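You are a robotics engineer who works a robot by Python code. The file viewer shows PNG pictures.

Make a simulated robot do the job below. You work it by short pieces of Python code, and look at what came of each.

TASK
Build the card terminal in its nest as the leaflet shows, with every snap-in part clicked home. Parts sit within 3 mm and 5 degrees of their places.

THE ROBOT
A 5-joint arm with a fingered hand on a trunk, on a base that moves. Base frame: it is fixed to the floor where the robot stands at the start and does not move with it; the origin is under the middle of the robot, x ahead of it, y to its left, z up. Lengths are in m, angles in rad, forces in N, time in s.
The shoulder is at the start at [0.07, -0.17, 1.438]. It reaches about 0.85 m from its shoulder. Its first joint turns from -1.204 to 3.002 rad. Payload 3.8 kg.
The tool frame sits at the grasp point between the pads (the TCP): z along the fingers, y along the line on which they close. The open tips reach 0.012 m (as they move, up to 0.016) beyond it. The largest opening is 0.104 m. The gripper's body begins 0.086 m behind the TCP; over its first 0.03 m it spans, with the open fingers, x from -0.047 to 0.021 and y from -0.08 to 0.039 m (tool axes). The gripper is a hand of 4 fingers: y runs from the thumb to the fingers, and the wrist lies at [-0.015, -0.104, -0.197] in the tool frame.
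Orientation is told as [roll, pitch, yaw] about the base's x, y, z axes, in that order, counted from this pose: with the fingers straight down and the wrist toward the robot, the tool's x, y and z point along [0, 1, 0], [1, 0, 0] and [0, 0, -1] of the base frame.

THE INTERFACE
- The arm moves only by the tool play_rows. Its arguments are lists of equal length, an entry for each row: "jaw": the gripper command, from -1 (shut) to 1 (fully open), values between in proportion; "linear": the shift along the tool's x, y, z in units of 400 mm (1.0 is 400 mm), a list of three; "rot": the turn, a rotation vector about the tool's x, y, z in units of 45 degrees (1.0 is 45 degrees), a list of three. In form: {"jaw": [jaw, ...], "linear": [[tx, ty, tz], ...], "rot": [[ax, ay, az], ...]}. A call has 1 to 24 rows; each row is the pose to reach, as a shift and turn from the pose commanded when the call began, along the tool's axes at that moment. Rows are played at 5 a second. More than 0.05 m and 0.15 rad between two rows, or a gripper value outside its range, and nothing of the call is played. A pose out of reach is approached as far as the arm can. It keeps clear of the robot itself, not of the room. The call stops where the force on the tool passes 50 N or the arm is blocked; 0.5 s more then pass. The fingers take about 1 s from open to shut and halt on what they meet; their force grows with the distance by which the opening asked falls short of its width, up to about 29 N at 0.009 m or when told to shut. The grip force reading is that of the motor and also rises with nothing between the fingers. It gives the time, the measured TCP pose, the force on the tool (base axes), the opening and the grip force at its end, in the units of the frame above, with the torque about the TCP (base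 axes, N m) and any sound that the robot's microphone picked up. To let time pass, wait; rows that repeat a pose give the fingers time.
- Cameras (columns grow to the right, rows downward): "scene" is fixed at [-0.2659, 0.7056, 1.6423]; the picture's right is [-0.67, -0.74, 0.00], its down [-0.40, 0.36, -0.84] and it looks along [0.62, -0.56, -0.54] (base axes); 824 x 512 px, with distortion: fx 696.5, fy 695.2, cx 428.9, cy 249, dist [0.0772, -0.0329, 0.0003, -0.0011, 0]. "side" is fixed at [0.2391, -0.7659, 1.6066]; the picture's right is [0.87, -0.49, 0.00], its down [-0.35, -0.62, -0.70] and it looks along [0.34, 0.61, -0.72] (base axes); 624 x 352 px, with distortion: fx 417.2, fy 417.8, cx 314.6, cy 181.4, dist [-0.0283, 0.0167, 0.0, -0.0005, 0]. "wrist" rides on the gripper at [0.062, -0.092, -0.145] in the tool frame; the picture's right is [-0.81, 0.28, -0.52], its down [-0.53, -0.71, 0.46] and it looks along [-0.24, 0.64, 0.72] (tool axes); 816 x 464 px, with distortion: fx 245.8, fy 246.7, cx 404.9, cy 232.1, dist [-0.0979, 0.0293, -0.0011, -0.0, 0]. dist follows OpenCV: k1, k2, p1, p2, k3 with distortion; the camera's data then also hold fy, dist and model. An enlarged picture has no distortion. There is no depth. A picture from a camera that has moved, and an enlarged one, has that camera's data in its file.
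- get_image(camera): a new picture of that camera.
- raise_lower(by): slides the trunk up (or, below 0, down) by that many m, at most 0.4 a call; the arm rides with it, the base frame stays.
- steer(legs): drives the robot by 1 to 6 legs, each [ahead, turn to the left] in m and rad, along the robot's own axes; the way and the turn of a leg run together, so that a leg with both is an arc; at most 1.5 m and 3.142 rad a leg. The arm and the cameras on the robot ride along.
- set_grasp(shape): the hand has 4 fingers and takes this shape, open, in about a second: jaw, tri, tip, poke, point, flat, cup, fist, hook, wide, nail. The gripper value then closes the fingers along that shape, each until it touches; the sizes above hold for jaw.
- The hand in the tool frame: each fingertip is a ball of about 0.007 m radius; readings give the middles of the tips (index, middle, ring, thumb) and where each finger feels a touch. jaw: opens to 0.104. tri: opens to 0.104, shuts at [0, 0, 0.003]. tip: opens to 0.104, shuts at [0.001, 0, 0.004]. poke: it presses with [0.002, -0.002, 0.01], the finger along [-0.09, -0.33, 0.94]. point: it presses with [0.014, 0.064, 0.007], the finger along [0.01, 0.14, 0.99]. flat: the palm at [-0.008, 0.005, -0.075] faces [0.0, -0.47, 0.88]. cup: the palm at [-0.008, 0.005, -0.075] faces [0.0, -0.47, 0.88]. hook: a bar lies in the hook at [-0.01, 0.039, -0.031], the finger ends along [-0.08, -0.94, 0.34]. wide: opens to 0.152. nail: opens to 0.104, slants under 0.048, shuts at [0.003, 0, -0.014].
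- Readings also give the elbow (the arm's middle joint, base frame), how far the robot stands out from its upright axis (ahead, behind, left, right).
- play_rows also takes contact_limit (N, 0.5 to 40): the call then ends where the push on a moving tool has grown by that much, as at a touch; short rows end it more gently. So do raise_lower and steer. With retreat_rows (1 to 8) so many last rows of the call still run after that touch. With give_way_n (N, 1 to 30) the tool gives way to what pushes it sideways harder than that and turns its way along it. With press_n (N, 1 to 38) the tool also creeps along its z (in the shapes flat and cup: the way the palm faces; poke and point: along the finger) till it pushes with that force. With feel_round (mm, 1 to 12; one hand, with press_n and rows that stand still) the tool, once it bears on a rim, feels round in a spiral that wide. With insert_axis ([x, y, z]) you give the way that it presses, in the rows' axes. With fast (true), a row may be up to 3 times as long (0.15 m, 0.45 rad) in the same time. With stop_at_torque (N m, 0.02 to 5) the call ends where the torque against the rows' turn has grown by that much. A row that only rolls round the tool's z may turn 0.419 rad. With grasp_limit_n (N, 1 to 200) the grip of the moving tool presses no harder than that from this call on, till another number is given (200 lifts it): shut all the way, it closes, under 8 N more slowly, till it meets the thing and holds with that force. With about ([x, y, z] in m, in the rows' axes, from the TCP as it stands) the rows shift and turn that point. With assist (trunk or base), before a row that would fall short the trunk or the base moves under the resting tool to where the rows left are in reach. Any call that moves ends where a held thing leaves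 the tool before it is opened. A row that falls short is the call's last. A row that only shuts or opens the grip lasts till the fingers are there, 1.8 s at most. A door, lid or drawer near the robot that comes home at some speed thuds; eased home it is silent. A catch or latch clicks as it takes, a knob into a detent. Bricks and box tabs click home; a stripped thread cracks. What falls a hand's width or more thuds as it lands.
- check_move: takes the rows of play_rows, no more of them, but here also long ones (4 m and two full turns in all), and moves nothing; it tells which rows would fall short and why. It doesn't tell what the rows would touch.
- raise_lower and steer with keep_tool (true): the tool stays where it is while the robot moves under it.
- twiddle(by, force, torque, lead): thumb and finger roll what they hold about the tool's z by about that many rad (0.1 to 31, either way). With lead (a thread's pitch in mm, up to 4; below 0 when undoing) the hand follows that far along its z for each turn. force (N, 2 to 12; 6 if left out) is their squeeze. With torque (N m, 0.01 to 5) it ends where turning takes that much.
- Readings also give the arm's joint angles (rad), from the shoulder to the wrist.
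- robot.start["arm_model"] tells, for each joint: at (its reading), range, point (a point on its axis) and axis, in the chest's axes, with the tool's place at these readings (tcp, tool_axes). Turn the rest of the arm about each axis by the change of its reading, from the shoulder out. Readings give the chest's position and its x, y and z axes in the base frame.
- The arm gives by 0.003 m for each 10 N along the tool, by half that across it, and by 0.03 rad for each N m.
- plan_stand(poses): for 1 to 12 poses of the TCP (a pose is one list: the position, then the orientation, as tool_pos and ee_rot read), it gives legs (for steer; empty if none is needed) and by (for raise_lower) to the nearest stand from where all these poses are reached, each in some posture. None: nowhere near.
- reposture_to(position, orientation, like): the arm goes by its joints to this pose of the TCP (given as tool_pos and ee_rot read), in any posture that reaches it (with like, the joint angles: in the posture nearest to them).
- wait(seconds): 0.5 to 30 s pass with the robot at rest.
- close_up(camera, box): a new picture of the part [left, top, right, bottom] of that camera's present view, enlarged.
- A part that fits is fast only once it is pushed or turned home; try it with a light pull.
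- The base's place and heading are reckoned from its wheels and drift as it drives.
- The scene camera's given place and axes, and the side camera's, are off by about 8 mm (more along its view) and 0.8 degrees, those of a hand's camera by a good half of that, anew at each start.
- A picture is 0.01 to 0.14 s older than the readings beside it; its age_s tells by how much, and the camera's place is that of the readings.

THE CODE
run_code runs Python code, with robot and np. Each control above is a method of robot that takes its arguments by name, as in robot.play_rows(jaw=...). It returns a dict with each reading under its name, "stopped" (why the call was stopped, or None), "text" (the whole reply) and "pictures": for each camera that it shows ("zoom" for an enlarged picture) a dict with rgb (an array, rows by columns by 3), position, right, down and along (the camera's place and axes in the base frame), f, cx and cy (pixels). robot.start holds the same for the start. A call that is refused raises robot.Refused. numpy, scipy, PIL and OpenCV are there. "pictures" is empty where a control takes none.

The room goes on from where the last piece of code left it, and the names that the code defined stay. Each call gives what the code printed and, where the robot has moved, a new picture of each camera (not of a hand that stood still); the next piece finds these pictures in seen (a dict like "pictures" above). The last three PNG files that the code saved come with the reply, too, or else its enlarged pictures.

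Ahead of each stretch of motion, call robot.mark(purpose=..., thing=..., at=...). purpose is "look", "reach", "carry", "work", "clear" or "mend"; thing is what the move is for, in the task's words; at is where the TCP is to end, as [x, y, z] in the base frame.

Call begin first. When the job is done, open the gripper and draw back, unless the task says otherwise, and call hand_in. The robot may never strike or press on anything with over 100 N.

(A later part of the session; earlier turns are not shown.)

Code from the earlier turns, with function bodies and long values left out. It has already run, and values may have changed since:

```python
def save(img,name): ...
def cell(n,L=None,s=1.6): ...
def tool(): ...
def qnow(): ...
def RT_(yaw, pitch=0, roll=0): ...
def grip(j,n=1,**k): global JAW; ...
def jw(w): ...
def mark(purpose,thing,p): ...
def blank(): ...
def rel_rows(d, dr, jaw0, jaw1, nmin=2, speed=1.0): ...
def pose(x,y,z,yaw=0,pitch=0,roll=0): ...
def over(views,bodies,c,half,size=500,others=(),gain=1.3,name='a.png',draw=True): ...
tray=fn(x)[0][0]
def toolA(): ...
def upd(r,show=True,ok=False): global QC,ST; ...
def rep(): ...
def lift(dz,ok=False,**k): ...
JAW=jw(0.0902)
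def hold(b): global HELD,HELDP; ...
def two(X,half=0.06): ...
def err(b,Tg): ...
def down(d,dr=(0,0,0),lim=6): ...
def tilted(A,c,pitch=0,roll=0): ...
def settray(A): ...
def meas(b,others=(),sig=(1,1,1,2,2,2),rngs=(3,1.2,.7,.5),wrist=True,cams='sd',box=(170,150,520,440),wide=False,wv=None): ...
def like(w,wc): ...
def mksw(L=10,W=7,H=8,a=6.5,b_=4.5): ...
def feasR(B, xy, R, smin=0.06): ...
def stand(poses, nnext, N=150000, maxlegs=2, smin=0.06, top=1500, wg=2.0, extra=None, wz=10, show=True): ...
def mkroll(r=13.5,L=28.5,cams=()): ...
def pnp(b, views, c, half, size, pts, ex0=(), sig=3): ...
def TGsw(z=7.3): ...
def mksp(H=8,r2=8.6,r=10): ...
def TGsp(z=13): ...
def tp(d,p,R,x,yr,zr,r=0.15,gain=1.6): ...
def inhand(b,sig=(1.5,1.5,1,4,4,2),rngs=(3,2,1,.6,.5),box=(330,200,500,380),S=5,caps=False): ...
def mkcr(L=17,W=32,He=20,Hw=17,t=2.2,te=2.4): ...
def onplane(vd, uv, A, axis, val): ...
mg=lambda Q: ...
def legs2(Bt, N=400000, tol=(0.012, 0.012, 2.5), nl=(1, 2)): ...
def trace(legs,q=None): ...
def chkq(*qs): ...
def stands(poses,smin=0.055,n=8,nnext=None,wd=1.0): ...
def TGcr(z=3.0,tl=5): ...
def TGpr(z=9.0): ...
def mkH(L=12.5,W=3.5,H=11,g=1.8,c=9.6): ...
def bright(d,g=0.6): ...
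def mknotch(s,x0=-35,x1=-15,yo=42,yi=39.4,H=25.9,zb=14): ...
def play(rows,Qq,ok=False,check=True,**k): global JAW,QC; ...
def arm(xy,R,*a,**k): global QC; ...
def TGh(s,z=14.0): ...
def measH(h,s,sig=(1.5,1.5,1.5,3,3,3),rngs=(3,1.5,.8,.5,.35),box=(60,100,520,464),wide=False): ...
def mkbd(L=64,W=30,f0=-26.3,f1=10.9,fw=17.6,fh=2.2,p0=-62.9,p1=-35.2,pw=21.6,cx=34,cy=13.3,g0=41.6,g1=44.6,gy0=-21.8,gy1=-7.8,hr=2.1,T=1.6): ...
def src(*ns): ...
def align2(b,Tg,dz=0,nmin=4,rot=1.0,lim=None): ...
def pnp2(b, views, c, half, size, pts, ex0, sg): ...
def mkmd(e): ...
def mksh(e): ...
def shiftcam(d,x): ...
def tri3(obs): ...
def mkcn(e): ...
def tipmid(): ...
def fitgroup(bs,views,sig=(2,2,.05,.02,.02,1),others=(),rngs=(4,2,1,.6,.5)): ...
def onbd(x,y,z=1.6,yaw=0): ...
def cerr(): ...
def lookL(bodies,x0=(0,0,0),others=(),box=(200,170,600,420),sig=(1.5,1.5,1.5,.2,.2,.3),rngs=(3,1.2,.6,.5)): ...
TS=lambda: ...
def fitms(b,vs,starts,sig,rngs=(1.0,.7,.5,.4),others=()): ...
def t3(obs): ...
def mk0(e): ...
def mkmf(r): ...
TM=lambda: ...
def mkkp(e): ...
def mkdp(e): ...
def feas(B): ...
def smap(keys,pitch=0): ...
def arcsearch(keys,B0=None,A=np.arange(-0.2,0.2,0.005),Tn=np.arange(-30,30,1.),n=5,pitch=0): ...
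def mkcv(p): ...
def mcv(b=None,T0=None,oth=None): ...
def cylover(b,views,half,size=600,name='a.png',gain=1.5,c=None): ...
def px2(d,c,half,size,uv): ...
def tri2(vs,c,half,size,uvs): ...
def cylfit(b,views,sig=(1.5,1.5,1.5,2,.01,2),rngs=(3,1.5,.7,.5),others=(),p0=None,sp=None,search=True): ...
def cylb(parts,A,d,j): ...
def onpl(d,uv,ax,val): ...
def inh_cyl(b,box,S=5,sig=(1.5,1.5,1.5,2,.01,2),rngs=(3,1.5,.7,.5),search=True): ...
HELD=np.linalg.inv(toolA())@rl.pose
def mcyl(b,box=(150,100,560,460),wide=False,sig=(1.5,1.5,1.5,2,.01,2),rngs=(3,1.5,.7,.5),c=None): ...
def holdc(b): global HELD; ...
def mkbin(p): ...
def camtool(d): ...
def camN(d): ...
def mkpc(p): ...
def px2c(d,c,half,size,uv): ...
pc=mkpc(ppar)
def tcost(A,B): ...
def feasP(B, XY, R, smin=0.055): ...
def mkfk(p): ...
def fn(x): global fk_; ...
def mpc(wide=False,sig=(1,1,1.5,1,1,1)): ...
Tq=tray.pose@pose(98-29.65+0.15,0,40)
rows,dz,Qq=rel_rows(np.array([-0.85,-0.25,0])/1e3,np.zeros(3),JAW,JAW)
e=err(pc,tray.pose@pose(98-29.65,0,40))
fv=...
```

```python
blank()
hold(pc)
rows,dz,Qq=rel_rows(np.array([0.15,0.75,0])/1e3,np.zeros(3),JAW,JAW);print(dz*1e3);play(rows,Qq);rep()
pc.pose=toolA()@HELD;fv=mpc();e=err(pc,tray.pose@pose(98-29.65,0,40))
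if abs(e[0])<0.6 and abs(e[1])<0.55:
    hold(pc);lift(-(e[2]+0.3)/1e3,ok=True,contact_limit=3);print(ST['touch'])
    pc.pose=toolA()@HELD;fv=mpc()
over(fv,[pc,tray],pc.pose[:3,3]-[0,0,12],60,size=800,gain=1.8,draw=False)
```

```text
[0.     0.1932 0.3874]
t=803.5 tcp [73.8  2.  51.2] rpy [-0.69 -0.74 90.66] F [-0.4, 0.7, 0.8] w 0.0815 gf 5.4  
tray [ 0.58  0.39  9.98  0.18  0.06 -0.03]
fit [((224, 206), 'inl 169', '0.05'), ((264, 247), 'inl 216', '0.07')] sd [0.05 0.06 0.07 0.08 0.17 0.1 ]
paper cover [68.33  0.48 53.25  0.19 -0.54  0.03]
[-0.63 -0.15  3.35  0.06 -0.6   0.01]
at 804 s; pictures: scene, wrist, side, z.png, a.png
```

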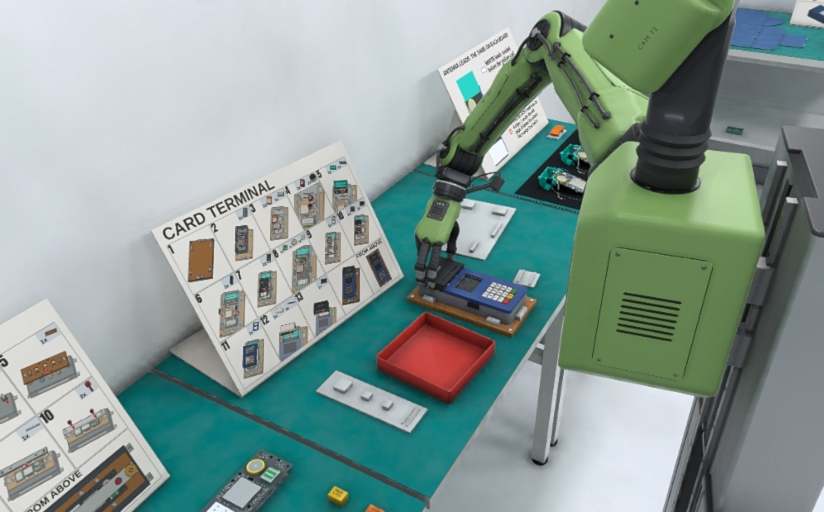

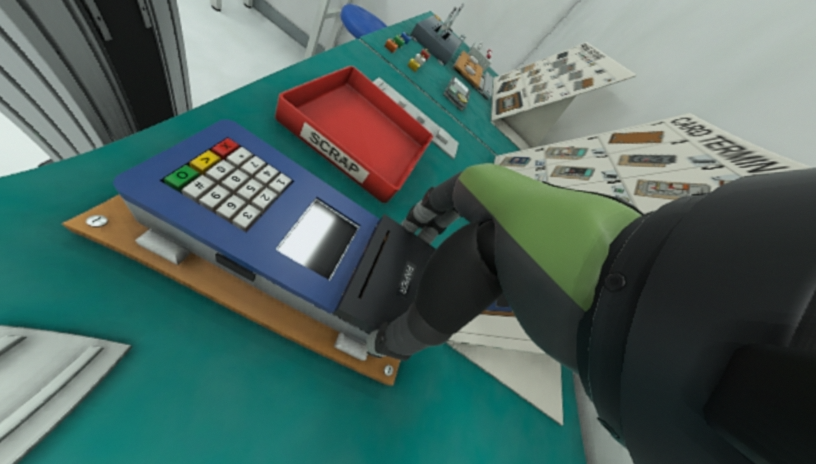

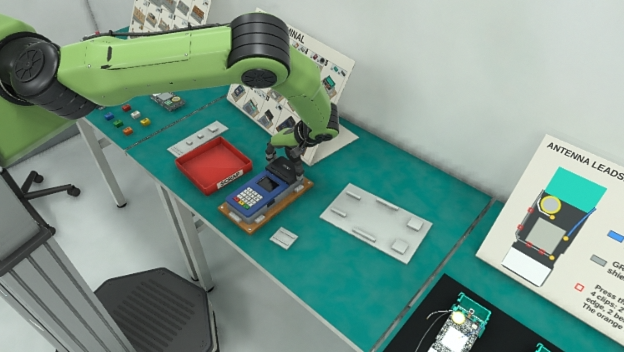

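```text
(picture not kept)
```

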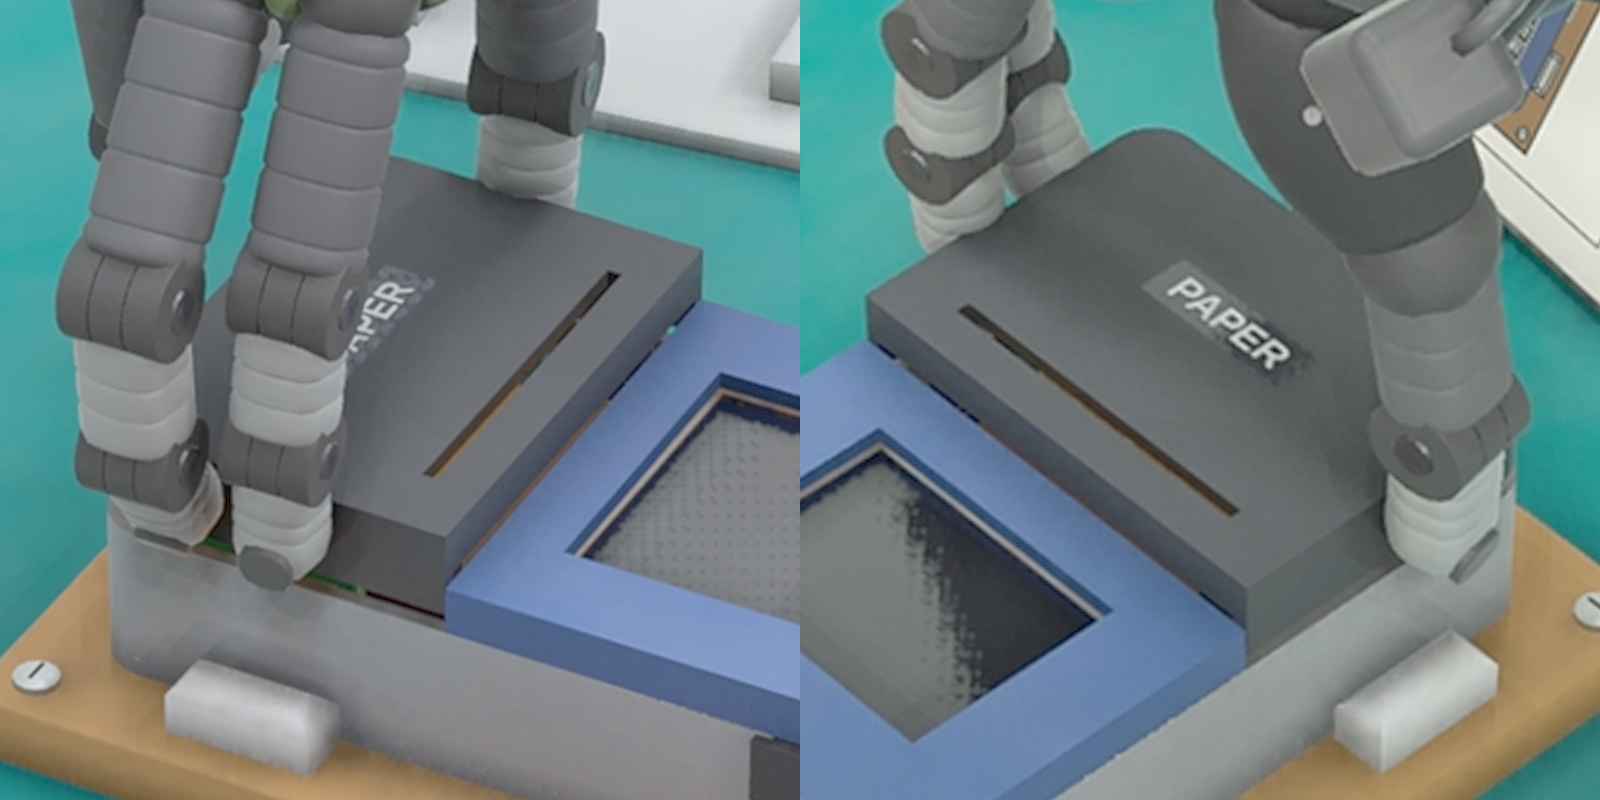

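```python
blank()
hold(pc)
print(tool())
r=lift(-0.0037,ok=True,contact_limit=3)
QC=qnow()
pc.pose=toolA()@HELD
fv=mpc()
over(fv,[pc],draw=False) if False else None
```

```text
(array([0.0738, 0.002 , 0.0512]), array([[-0.9999, -0.0115,  0.0118],
       [-0.0113,  0.9998,  0.0131],
       [-0.012 ,  0.013 , -0.9998]]))
t=804.5 tcp [73.4  2.2 46.5] rpy [-0.69 -0.74 90.71] F [-0.5, 0.5, -0.4] w 0.079 gf 5.9  
tray [ 0.58  0.4   9.97  0.16  0.05 -0.03]
fit [((221, 204), 'inl 191', '0.04'), ((258, 219), 'inl 200', '0.06')] sd [0.05 0.06 0.07 0.08 0.17 0.1 ]
paper cover [69.23  0.56 50.17  0.84 -0.13 -0.44]
[ 0.26 -0.05  0.26 -0.41 -0.18  0.68]
at 804 s; pictures: scene, wrist, side, z.png
```

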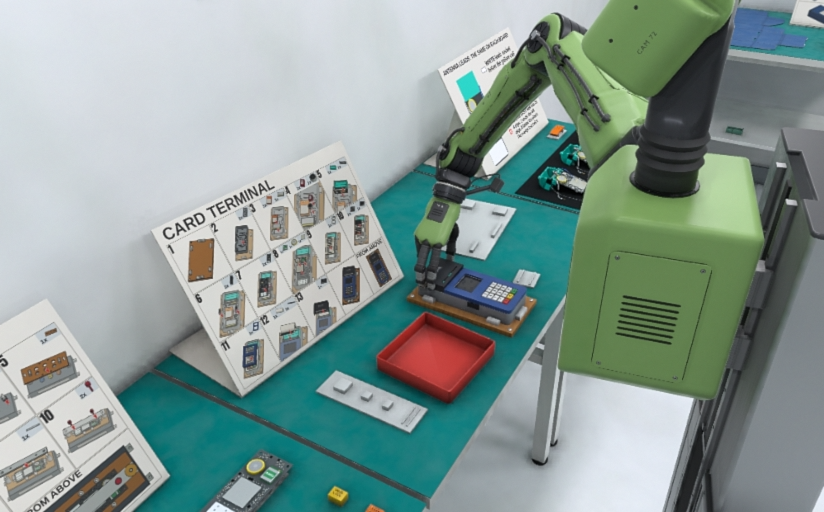

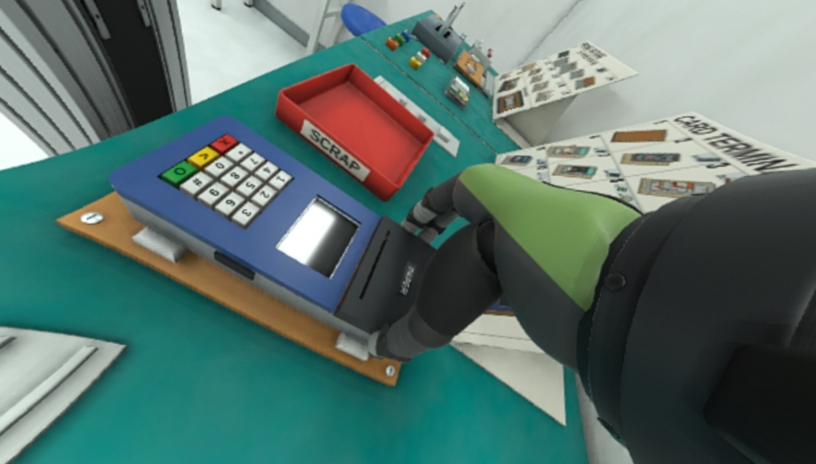

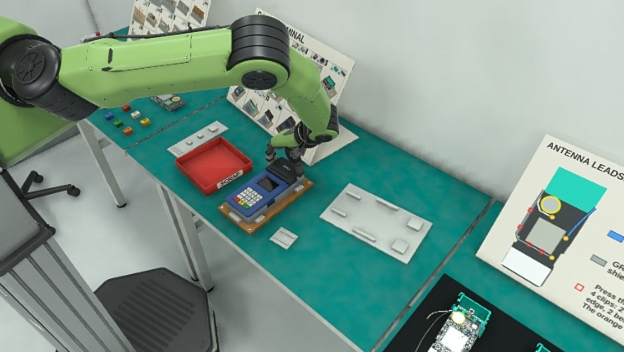

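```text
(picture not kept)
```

```python
blank()
p,_=tool()
mark('work','paper cover',p+np.array([0,0,-0.003]))
r=lift(-0.004,ok=True,contact_limit=8)
QC=qnow()
print(r['text'][:900] if isinstance(r,dict) else r)
fv=mpc()
```

```text
t=805.2 tcp [73.5  2.3 46. ] rpy [-0.8  -0.52 90.66] F [-0.1, 0.0, 5.3] w 0.0795 gf 6.0  
time: 805.2
tool_pos: [0.5484, -0.0479, 0.867]
ee_rot: [-0.014, -0.009, 1.92]
ft_force: [-0.1, 0.0, 5.3]
moment: [0.05, 0.05, 0.0]
gripper_width: 0.0795
grip_force: 6.0
shape: tri
fingertips: [[0.0088, 0.0469, 0.0037], [-0.0092, 0.0471, 0.004], [-0.0275, -0.004, -0.0664], [-0.0004, -0.0483, 0.0033]]
touch: [[0.0084, 0.0413, 0.0028], [-0.0093, 0.0417, 0.0035], -, [0.0001, -0.0423, 0.0027]]
joint angles: [-0.99, 2.063, 0.0, 1.58, 0.0, 0.731, 0.895]
elbow: [0.4447, -0.2125, 1.294]
trunk travel left (down, up): [-0.681, 0.259]
robot x, y, heading: [0.0062, 0.064, 0.567]
stands out: [0.447, 0.272, 0.309, 0.557]
chest position: [0.0047, 0.0663, 1.2293]
chest axes: [[0.8455, 0.534, 0.0006], [-0.534, 0.8455, -0.0002], [-0.0006, -0.0001, 1.0]]
stops so far: 1, the hardest at 62 N
tray [ 0.58  0.37  9.96  0.14  0.05 -0.03]
fit [((222, 206), 'inl 190', '0.03'), ((259, 216), 'inl 209', '0.04')] sd [0.05 0.06 0.07 0.08 0.17 0.09]
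paper cover [68.83  0.37 49.74  0.61  0.07 -0.01]
[-0.14 -0.18 -0.17  0.02  0.02  0.47]
at 805 s; pictures: scene, wrist, side, z.png
```

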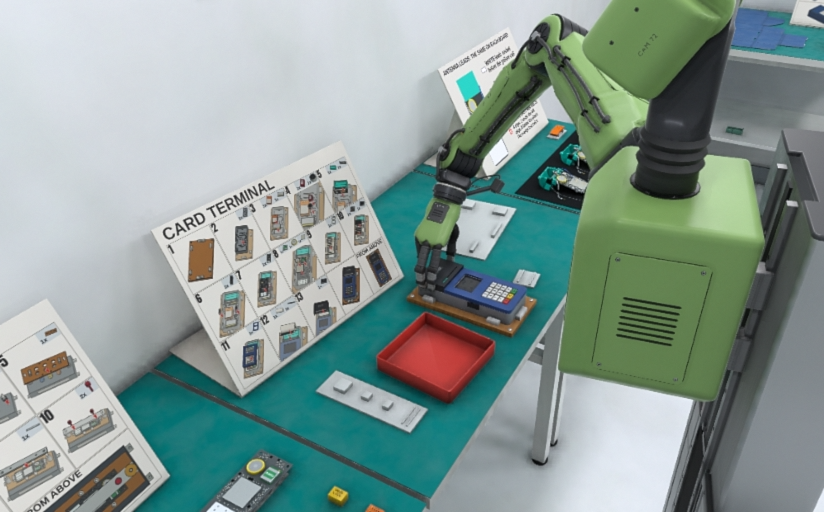

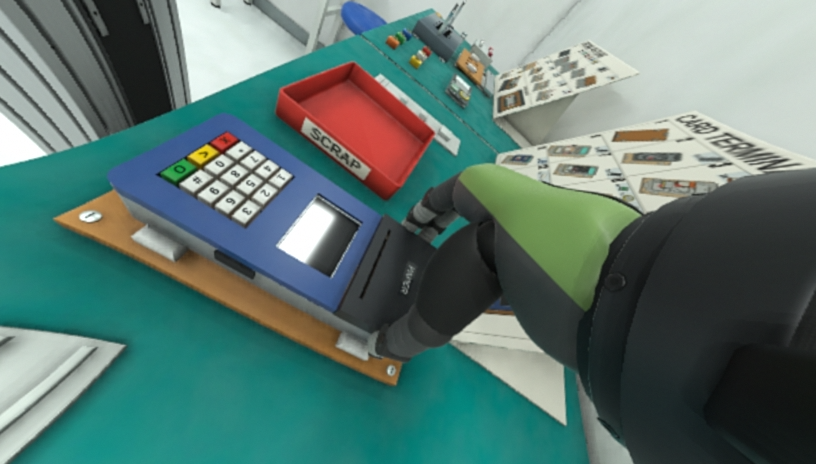

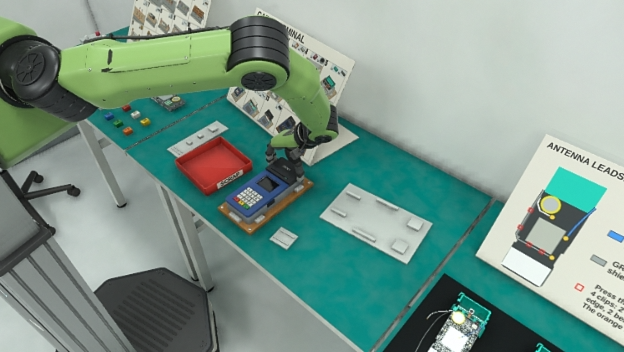

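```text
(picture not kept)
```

```python
blank()
import inspect
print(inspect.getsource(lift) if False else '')
r=lift(-0.0035,ok=True,contact_limit=7)
QC=qnow()
print(r['text'][:500])
fv=mpc()
```

```text
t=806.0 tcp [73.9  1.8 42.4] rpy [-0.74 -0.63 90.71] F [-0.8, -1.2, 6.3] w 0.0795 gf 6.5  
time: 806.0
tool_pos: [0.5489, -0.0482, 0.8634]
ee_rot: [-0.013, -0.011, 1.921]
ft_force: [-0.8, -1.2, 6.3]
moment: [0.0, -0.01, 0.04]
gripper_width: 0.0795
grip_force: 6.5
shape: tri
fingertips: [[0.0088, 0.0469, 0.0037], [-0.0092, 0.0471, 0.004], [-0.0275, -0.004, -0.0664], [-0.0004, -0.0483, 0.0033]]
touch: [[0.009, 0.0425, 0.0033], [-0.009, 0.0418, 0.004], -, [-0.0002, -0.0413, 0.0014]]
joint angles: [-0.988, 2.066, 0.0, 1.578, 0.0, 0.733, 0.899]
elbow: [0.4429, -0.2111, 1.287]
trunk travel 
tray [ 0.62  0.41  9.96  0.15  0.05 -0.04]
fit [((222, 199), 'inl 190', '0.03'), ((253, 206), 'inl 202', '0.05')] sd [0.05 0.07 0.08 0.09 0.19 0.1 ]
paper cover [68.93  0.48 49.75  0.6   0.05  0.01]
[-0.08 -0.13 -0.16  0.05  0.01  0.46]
at 806 s; pictures: scene, wrist, side, z.png
```

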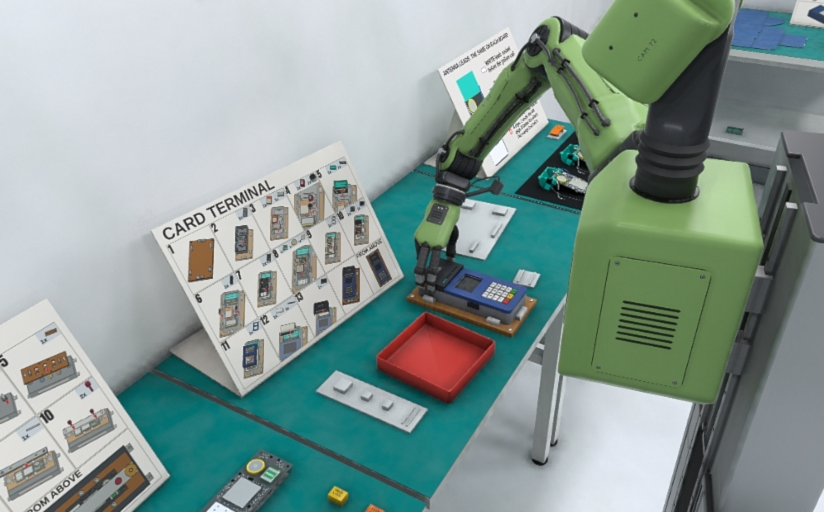

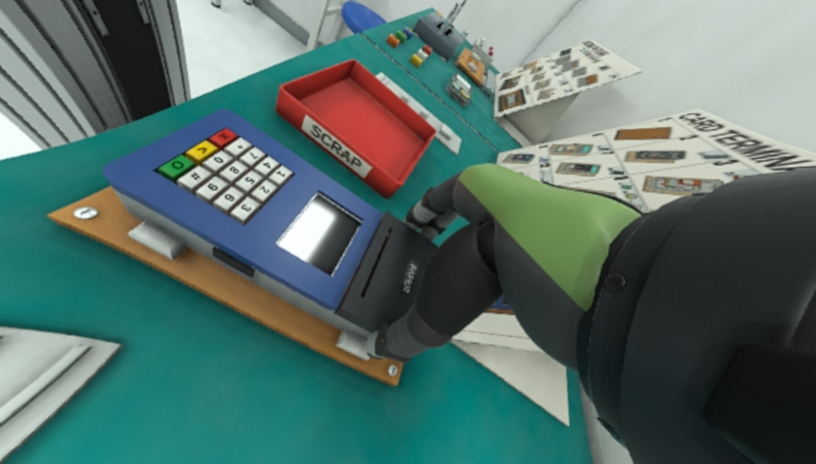

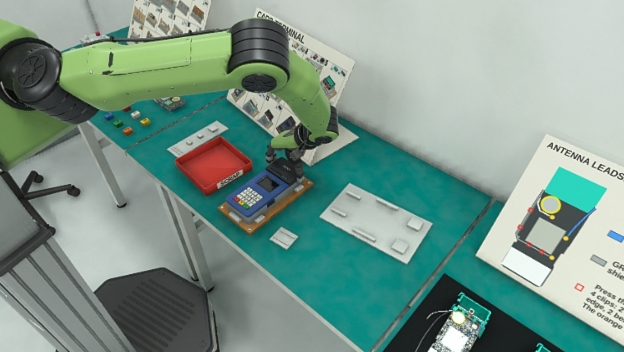

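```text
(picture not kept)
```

```python
blank()
import inspect
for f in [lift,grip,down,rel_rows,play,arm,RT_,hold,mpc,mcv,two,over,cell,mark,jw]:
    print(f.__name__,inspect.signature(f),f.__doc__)
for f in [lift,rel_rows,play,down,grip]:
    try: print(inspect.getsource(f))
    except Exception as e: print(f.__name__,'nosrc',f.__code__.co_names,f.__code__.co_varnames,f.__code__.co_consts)
im=cell(13)
print(type(im))
```

```text
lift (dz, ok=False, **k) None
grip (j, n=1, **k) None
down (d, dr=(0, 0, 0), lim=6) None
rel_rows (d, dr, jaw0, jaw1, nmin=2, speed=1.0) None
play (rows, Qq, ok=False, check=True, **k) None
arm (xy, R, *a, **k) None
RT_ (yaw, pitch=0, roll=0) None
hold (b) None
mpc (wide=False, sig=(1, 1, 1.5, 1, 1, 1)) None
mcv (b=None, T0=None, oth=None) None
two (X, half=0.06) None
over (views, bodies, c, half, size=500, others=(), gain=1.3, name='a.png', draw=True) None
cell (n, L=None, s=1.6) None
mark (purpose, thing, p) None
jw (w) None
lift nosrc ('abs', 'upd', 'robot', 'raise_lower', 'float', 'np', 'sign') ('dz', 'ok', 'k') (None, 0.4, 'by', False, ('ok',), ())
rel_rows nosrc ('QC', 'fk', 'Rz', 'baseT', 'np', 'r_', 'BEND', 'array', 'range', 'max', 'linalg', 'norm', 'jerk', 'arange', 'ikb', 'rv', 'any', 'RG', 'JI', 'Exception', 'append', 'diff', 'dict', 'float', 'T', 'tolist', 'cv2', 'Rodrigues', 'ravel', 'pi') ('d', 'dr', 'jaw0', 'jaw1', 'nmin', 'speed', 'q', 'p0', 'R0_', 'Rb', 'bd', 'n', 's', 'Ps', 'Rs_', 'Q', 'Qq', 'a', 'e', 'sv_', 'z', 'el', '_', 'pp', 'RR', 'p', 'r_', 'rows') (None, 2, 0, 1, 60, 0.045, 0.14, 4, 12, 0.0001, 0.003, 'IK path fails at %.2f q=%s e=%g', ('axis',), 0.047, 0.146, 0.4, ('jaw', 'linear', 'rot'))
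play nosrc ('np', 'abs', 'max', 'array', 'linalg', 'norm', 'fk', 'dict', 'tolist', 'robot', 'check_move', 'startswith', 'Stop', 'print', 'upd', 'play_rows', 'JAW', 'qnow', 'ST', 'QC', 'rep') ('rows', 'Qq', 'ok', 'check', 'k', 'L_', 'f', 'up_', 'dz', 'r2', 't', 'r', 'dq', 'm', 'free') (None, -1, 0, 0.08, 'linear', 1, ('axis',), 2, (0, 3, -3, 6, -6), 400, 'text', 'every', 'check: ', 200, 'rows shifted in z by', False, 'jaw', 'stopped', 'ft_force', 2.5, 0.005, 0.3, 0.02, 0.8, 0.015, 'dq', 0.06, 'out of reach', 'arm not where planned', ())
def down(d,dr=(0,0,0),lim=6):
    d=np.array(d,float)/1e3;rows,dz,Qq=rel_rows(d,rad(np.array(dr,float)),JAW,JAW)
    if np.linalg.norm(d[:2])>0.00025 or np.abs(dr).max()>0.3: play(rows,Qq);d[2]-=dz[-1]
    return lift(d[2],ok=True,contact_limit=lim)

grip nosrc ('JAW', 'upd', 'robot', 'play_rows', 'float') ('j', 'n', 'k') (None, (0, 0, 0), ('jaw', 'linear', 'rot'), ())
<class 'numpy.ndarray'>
at 806 s; pictures: z.png
```

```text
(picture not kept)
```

```python
blank()
from PIL import Image
ims=[cell(13),cell(11),cell(14)]
h=max(i.shape[0] for i in ims)
ims=[np.pad(i,((0,h-i.shape[0]),(0,0),(0,0))) for i in ims]
Image.fromarray(np.hstack(ims).astype(np.uint8)).save('c.png')
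fv=mpc()
over(fv,[pc],np.array([0.069,0,0.045]),0.06,size=700,draw=False,gain=1.8)
```

```text
tray [ 0.62  0.41  9.96  0.14  0.05 -0.04]
fit [((222, 201), 'inl 190', '0.03'), ((253, 206), 'inl 203', '0.05')] sd [0.05 0.07 0.08 0.09 0.19 0.1 ]
paper cover [68.93  0.48 49.75  0.6   0.06  0.01]
[-0.08 -0.12 -0.16  0.04  0.01  0.46]
at 806 s; pictures: z.png, a.png
```

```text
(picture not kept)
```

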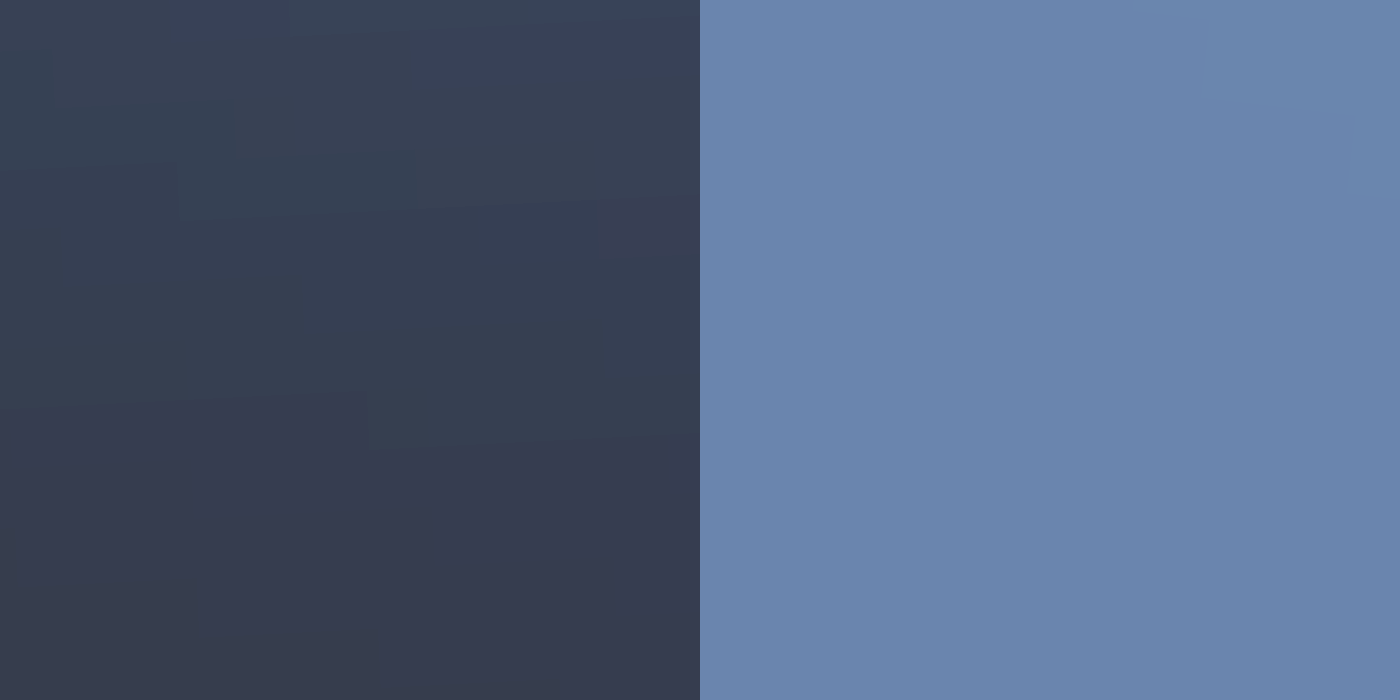

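```python
blank()
over(fv,[pc],np.array([69,0,45.]),60,size=700,draw=False,gain=1.8)
Image.fromarray(np.hstack(ims).astype(np.uint8)).save('b.png')
```

```text
at 806 s; pictures: z.png, a.png
```

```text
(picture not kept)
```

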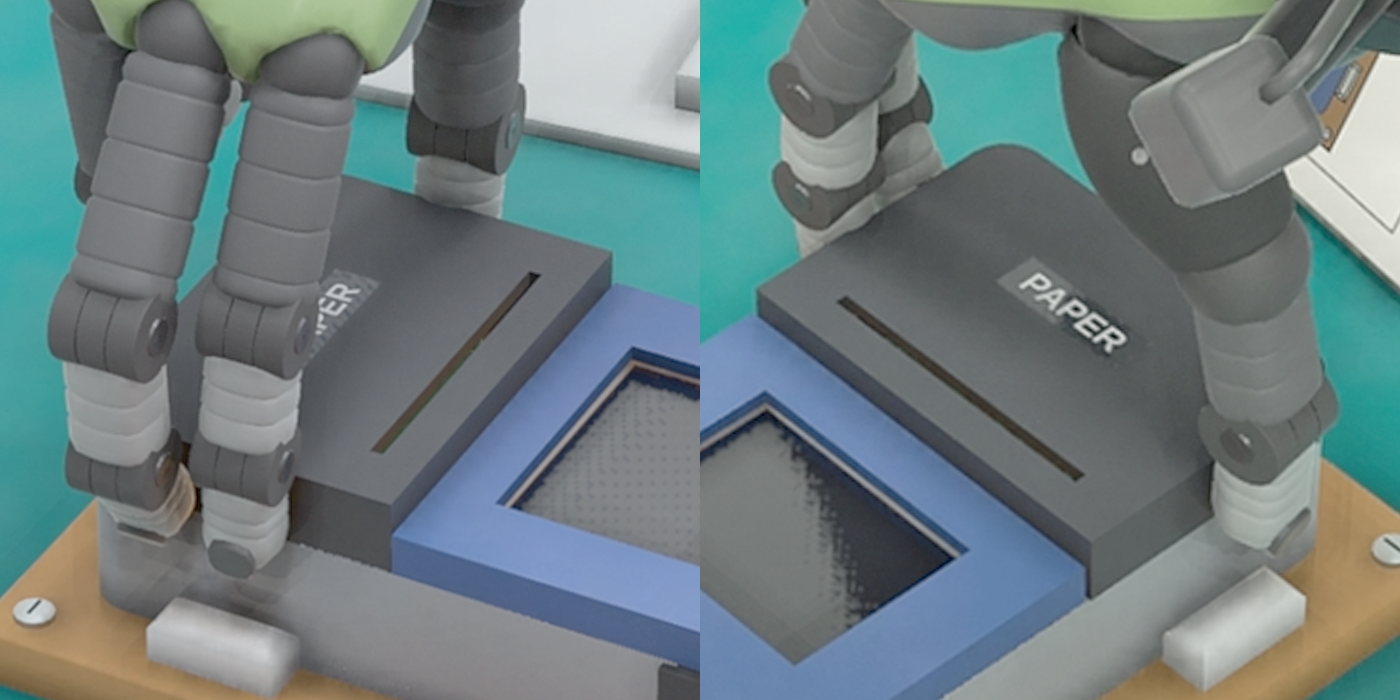

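```python
blank()
hold(None)
mark('reach','paper cover',np.array([0.069,0.0005,0.069]))
grip(jw(0.096),1)
lift(0.029)
QC=qnow()
p,_=tool();print(p)
d=np.array([0.069-p[0],0.0005-p[1],0.0])
rows,dz,Qq=rel_rows(d,np.zeros(3),JAW,-1,nmin=5)
play(rows,Qq,grasp_limit_n=15)
print(tool()[0],dz[-1])
fv=mpc()
over(fv,[pc],np.array([69,0,50.]),60,size=700,draw=False,gain=1.8)
```

```text
>> ['heard: snap']
t=808.6 tcp [75.1  2.1 43.1] rpy [-0.74 -0.63 90.71] F [-0.1, 0.2, -0.2] w 0.095 gf 0.0  {'mean force': [-0.23, -0.12, 0.77], 'heard': 'snap'}
t=809.7 tcp [75.5  1.9 72.8] rpy [-0.63 -0.69 90.71] F [-0.6, 0.5, -0.4] w 0.095 gf 0.0  
[0.0755 0.0019 0.0728]
[ 0.0693 -0.0001  0.0653] -0.007433414761261359
tray [ 0.59  0.42  9.96  0.2   0.05 -0.04]
fit [((284, 257), 'inl 230', '0.05'), ((286, 239), 'inl 222', '0.06')] sd [0.05 0.06 0.06 0.09 0.13 0.1 ]
paper cover [70.04  0.9  49.85 -0.02 -0.04  0.05]
[ 1.07  0.22 -0.06  0.08 -0.08 -0.22]
at 812 s; pictures: scene, wrist, side, z.png, a.png
```

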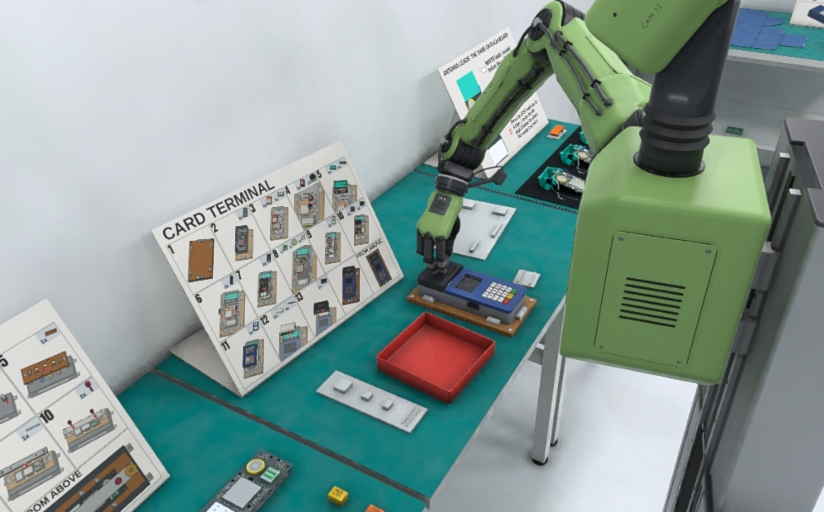

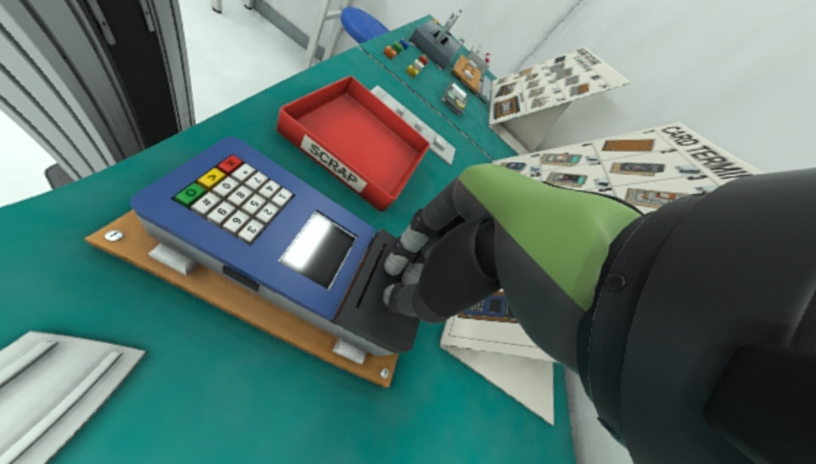

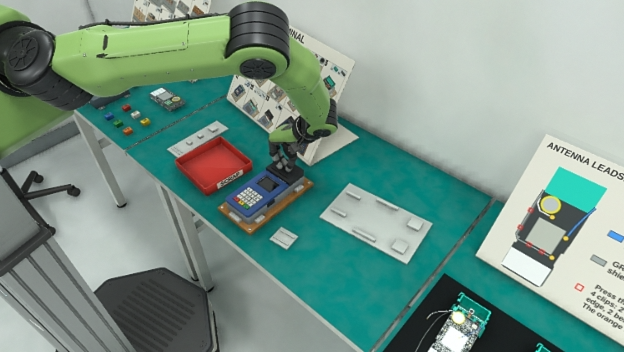

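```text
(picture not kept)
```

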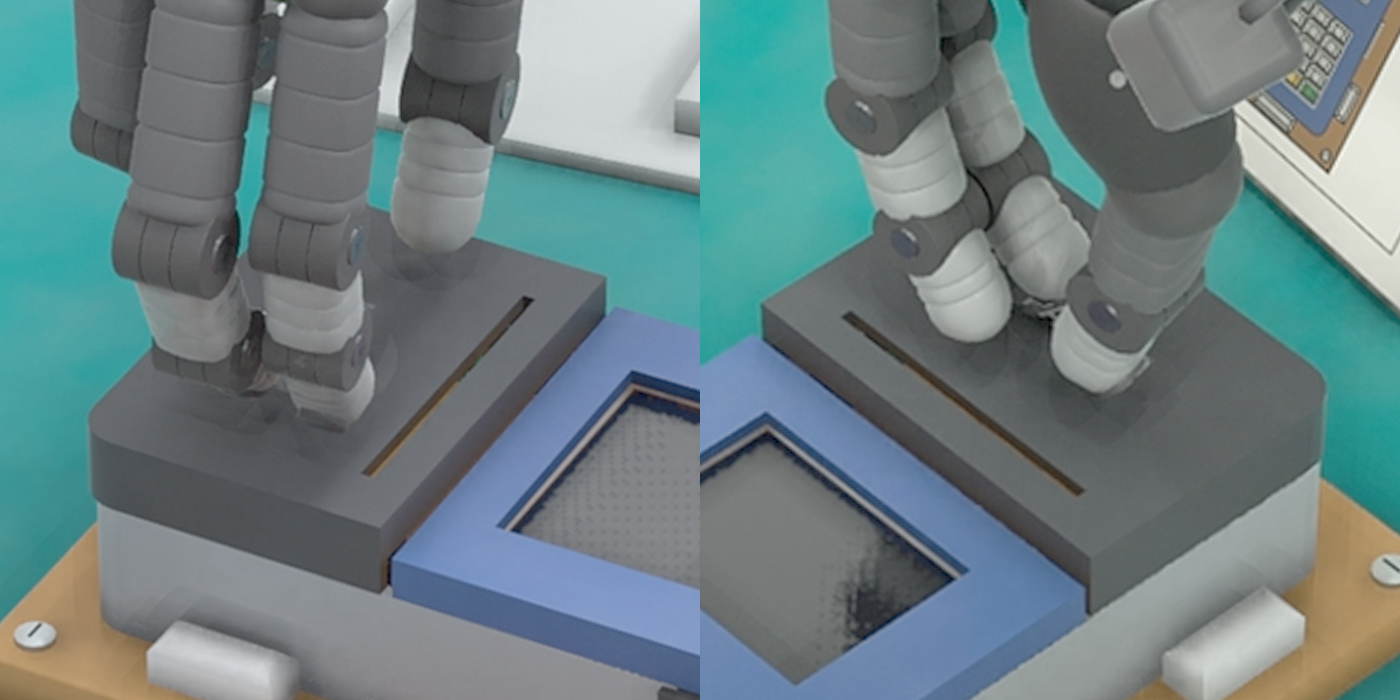

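```python
blank()
print(ST['text'] if 'text' in ST else ST)
try:
    mcv()
except Exception as e: print('mcv',e)
import PIL.Image as PI
a=cell(15,s=3) ; b=cell(13,s=3); c=cell(14,s=3)
h=max(i.shape[0] for i in (a,b,c))
PI.fromarray(np.hstack([np.pad(i,((0,h-i.shape[0]),(0,0),(0,0))) for i in (b,c,a)]).astype(np.uint8)).save('a.png')
```

```text
time: 811.1
tool_pos: [0.5452, -0.0515, 0.8863]
ee_rot: [-0.013, -0.011, 1.921]
ft_force: [0.9, -0.4, -0.2]
moment: [0.0, 0.03, 0.0]
gripper_width: 0.0486
grip_force: 0.1
shape: tri
fingertips: [[0.008, 0.0297, 0.0041], [-0.009, 0.0289, 0.0041], [-0.025, -0.0063, -0.0548], [0.0003, -0.0334, 0.003]]
joint angles: [-0.998, 2.054, 0.0, 1.585, 0.0, 0.721, 0.885]
elbow: [0.4398, -0.2161, 1.314]
joints allow a turn about the tool's z of: [0.0, 0.0]
trunk travel left (down, up): [-0.707, 0.233]
robot x, y, heading: [0.0062, 0.0641, 0.567]
stands out: [0.443, 0.272, 0.309, 0.558]
chest position: [0.0062, 0.0654, 1.2541]
chest axes: [[0.8455, 0.534, 0.0], [-0.534, 0.8455, 0.0003], [0.0002, -0.0003, 1.0]]
stops so far: 1, the hardest at 62 N
tray [ 0.75  0.4   9.99  0.2   0.06 -0.04]
fit [((582, 581), 'inl 553', '0.07'), ((584, 578), 'inl 544', '0.05')] sd [0.03 0.03 0.03 0.05 0.03 0.04]
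front cover [-29.37   0.31  44.04   0.24   0.08  -0.  ]
[-0.23 -0.01  0.02  0.04  0.02  0.04]
at 812 s; pictures: z.png
```

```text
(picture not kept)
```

```python
blank()
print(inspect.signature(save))
big=np.hstack([np.pad(i,((0,h-i.shape[0]),(0,0),(0,0))) for i in (b,c,a)]).astype(np.uint8)
try: save(big,'a.png')
except Exception as e:
    print(e); save('a.png',big)
print(big.shape)
```

```text
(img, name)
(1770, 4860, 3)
at 812 s; pictures: z.png
```

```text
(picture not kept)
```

```python
blank()
import cv2,os
sm=cv2.resize(big,None,fx=0.33,fy=0.33,interpolation=cv2.INTER_AREA)
save(sm,'a.png')
print(os.getcwd(),[ (f,os.path.getsize(f)) for f in os.listdir('.') if f.endswith('.png')][:20])
```

```text
/workdir/runs/start0 [('a.png', 857941), ('c.png', 1861194), ('z.png', 69), ('b.png', 1861194)]
at 812 s; pictures: z.png, a.png
```

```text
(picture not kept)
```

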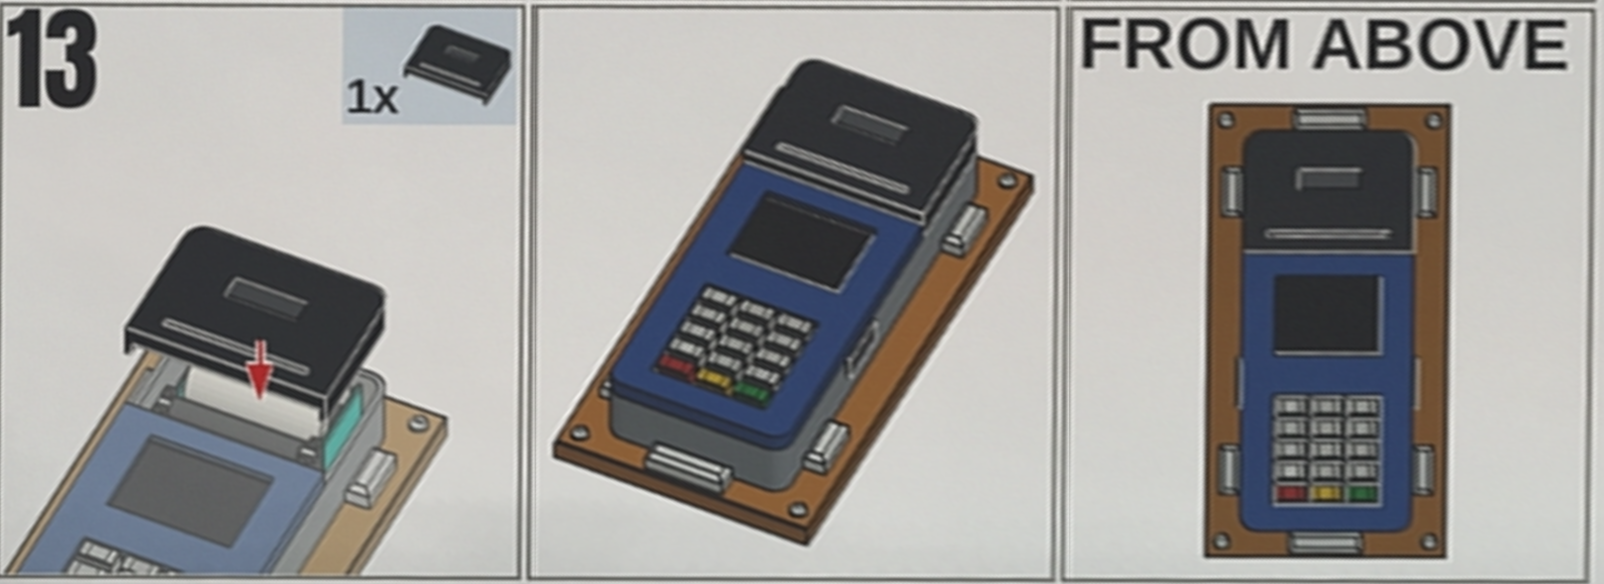

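```python
blank()
mark('work','paper cover',np.array([0.069,0.0,0.057]))
r=lift(-0.0095,ok=True,contact_limit=10)
QC=qnow()
print(r['text'][:420]); print(r['stopped'])
fv=mpc()
```

```text
t=813.7 tcp [68.5  0.9 60.6] rpy [-0.63 -0.63 90.71] F [0.2, -0.3, 0.6] w 0.0001 gf 14.6 the force on the tool changed by as much as was asked; the commanded pose is now the measured one 
time: 813.7
tool_pos: [0.5441, -0.0509, 0.8816]
ee_rot: [-0.011, -0.011, 1.921]
ft_force: [0.2, -0.3, 0.6]
moment: [-0.04, 0.0, 0.0]
gripper_width: 0.0001
grip_force: 14.6
shape: tri
fingertips: [[0.0076, 0.0024, 0.0049], [-0.008, 0.0011, 0.0031], [-0.0251, -0.007, -0.062], [-0.0005, -0.0038, 0.002]]
joint angles: [-1.0, 2.056, 0.0, 1.585, 0.0, 0.723, 0.885]
elbow: [0.4407, -0.2162, 1.3117]
trunk travel left (down, u
the force on the tool changed by as much as was asked; the commanded pose is now the measured one
tray [ 0.56  0.46  9.97  0.21  0.05 -0.04]
fit [((299, 269), 'inl 243', '0.05'), ((289, 251), 'inl 245', '0.07')] sd [0.05 0.06 0.05 0.08 0.11 0.09]
paper cover [70.02  0.94 49.82 -0.03 -0.01  0.03]
[ 1.08  0.2  -0.1   0.07 -0.06 -0.24]
at 814 s; pictures: scene, wrist, side, z.png
```

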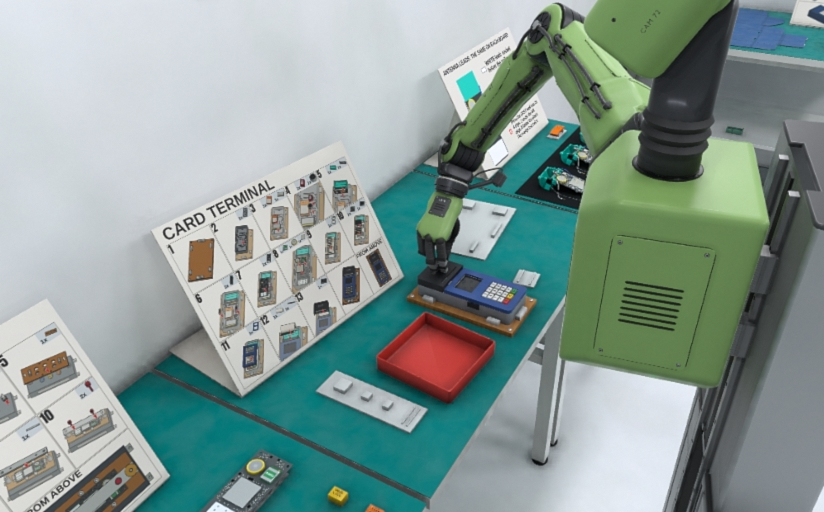

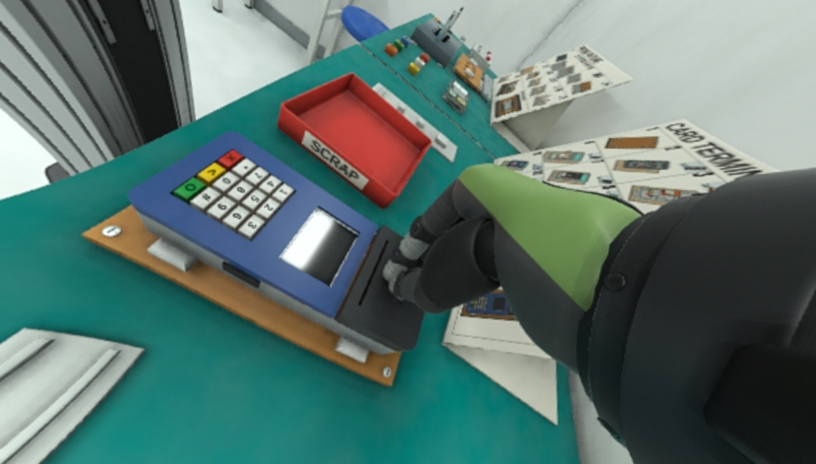

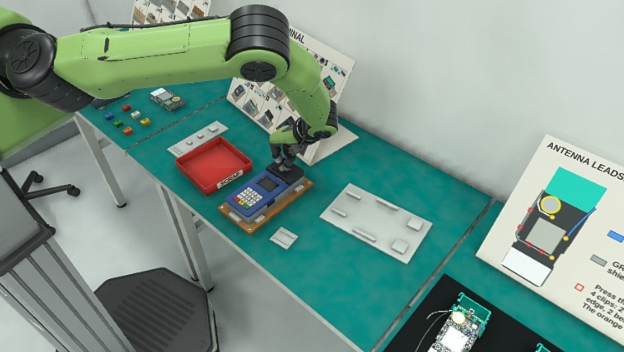

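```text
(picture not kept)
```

```python
blank()
rows,dz,Qq=rel_rows(np.array([-0.0015,0,0]),np.zeros(3),JAW,JAW,nmin=3)
print(dz*1e3,np.round(np.array(rows['linear'])*400,2))
mark('work','paper cover',np.array([0.067,0.0009,0.059]))
r=play(rows,Qq,ok=True)
print(ST['text'][:520])
f=np.array(ST['ft_force']);a_=np.radians(19.3)
print('F uvz',f[0]*np.cos(a_)+f[1]*np.sin(a_),-f[0]*np.sin(a_)+f[1]*np.cos(a_),f[2],tool()[0]*1e3)
fv=mpc()
```

```text
[ 0.     -0.4063 -1.158  -1.5611] [[0.39 0.   0.4 ]
 [1.12 0.01 1.15]
 [1.51 0.01 1.55]]
time: 814.8
tool_pos: [0.5432, -0.0504, 0.8818]
ee_rot: [-0.013, -0.011, 1.921]
ft_force: [-1.0, 0.4, 4.6]
moment: [0.0, -0.01, 0.02]
gripper_width: 0.0001
grip_force: 14.9
shape: tri
fingertips: [[0.0088, 0.0014, 0.0035], [-0.008, 0.0011, 0.0031], [-0.0243, -0.0035, -0.0664], [0.0008, -0.0042, 0.0014]]
joint angles: [-1.0, 2.053, 0.0, 1.588, 0.0, 0.719, 0.883]
elbow: [0.4429, -0.2156, 1.3081]
joints allow a turn about the tool's z of: [0.0, 0.0]
trunk travel left (down, up): [-0.702, 0.238]
robot x, y, heading: [0
F uvz -0.8115951944979402 0.7080347733465149 4.6 [67.8005  1.628  60.7808]
tray [ 0.59  0.4   9.97  0.19  0.05 -0.04]
fit [((298, 265), 'inl 242', '0.05'), ((289, 255), 'inl 249', '0.07')] sd [0.05 0.06 0.05 0.09 0.12 0.1 ]
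paper cover [70.05  0.86 49.79 -0.05 -0.03  0.04]
[ 1.08  0.2  -0.12  0.08 -0.08 -0.24]
at 815 s; pictures: scene, wrist, side, z.png
```

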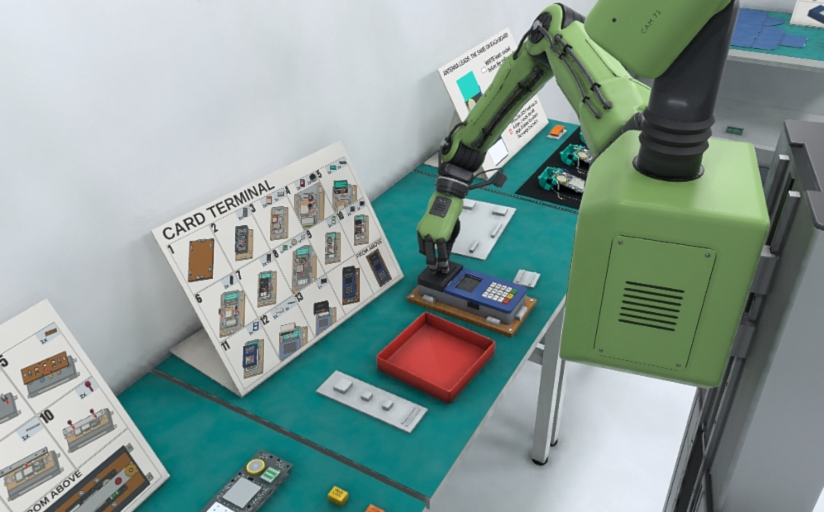

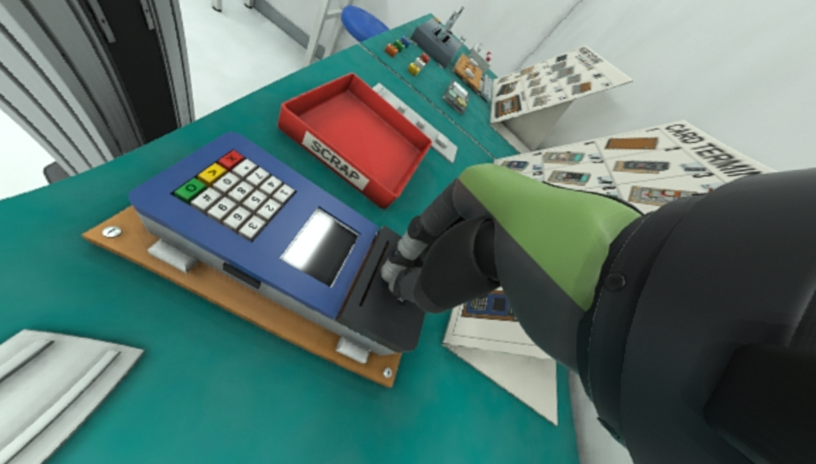

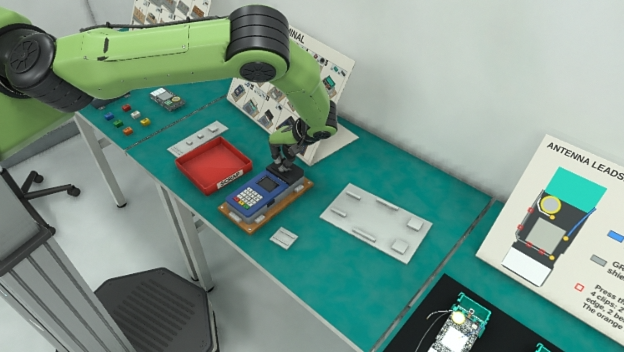

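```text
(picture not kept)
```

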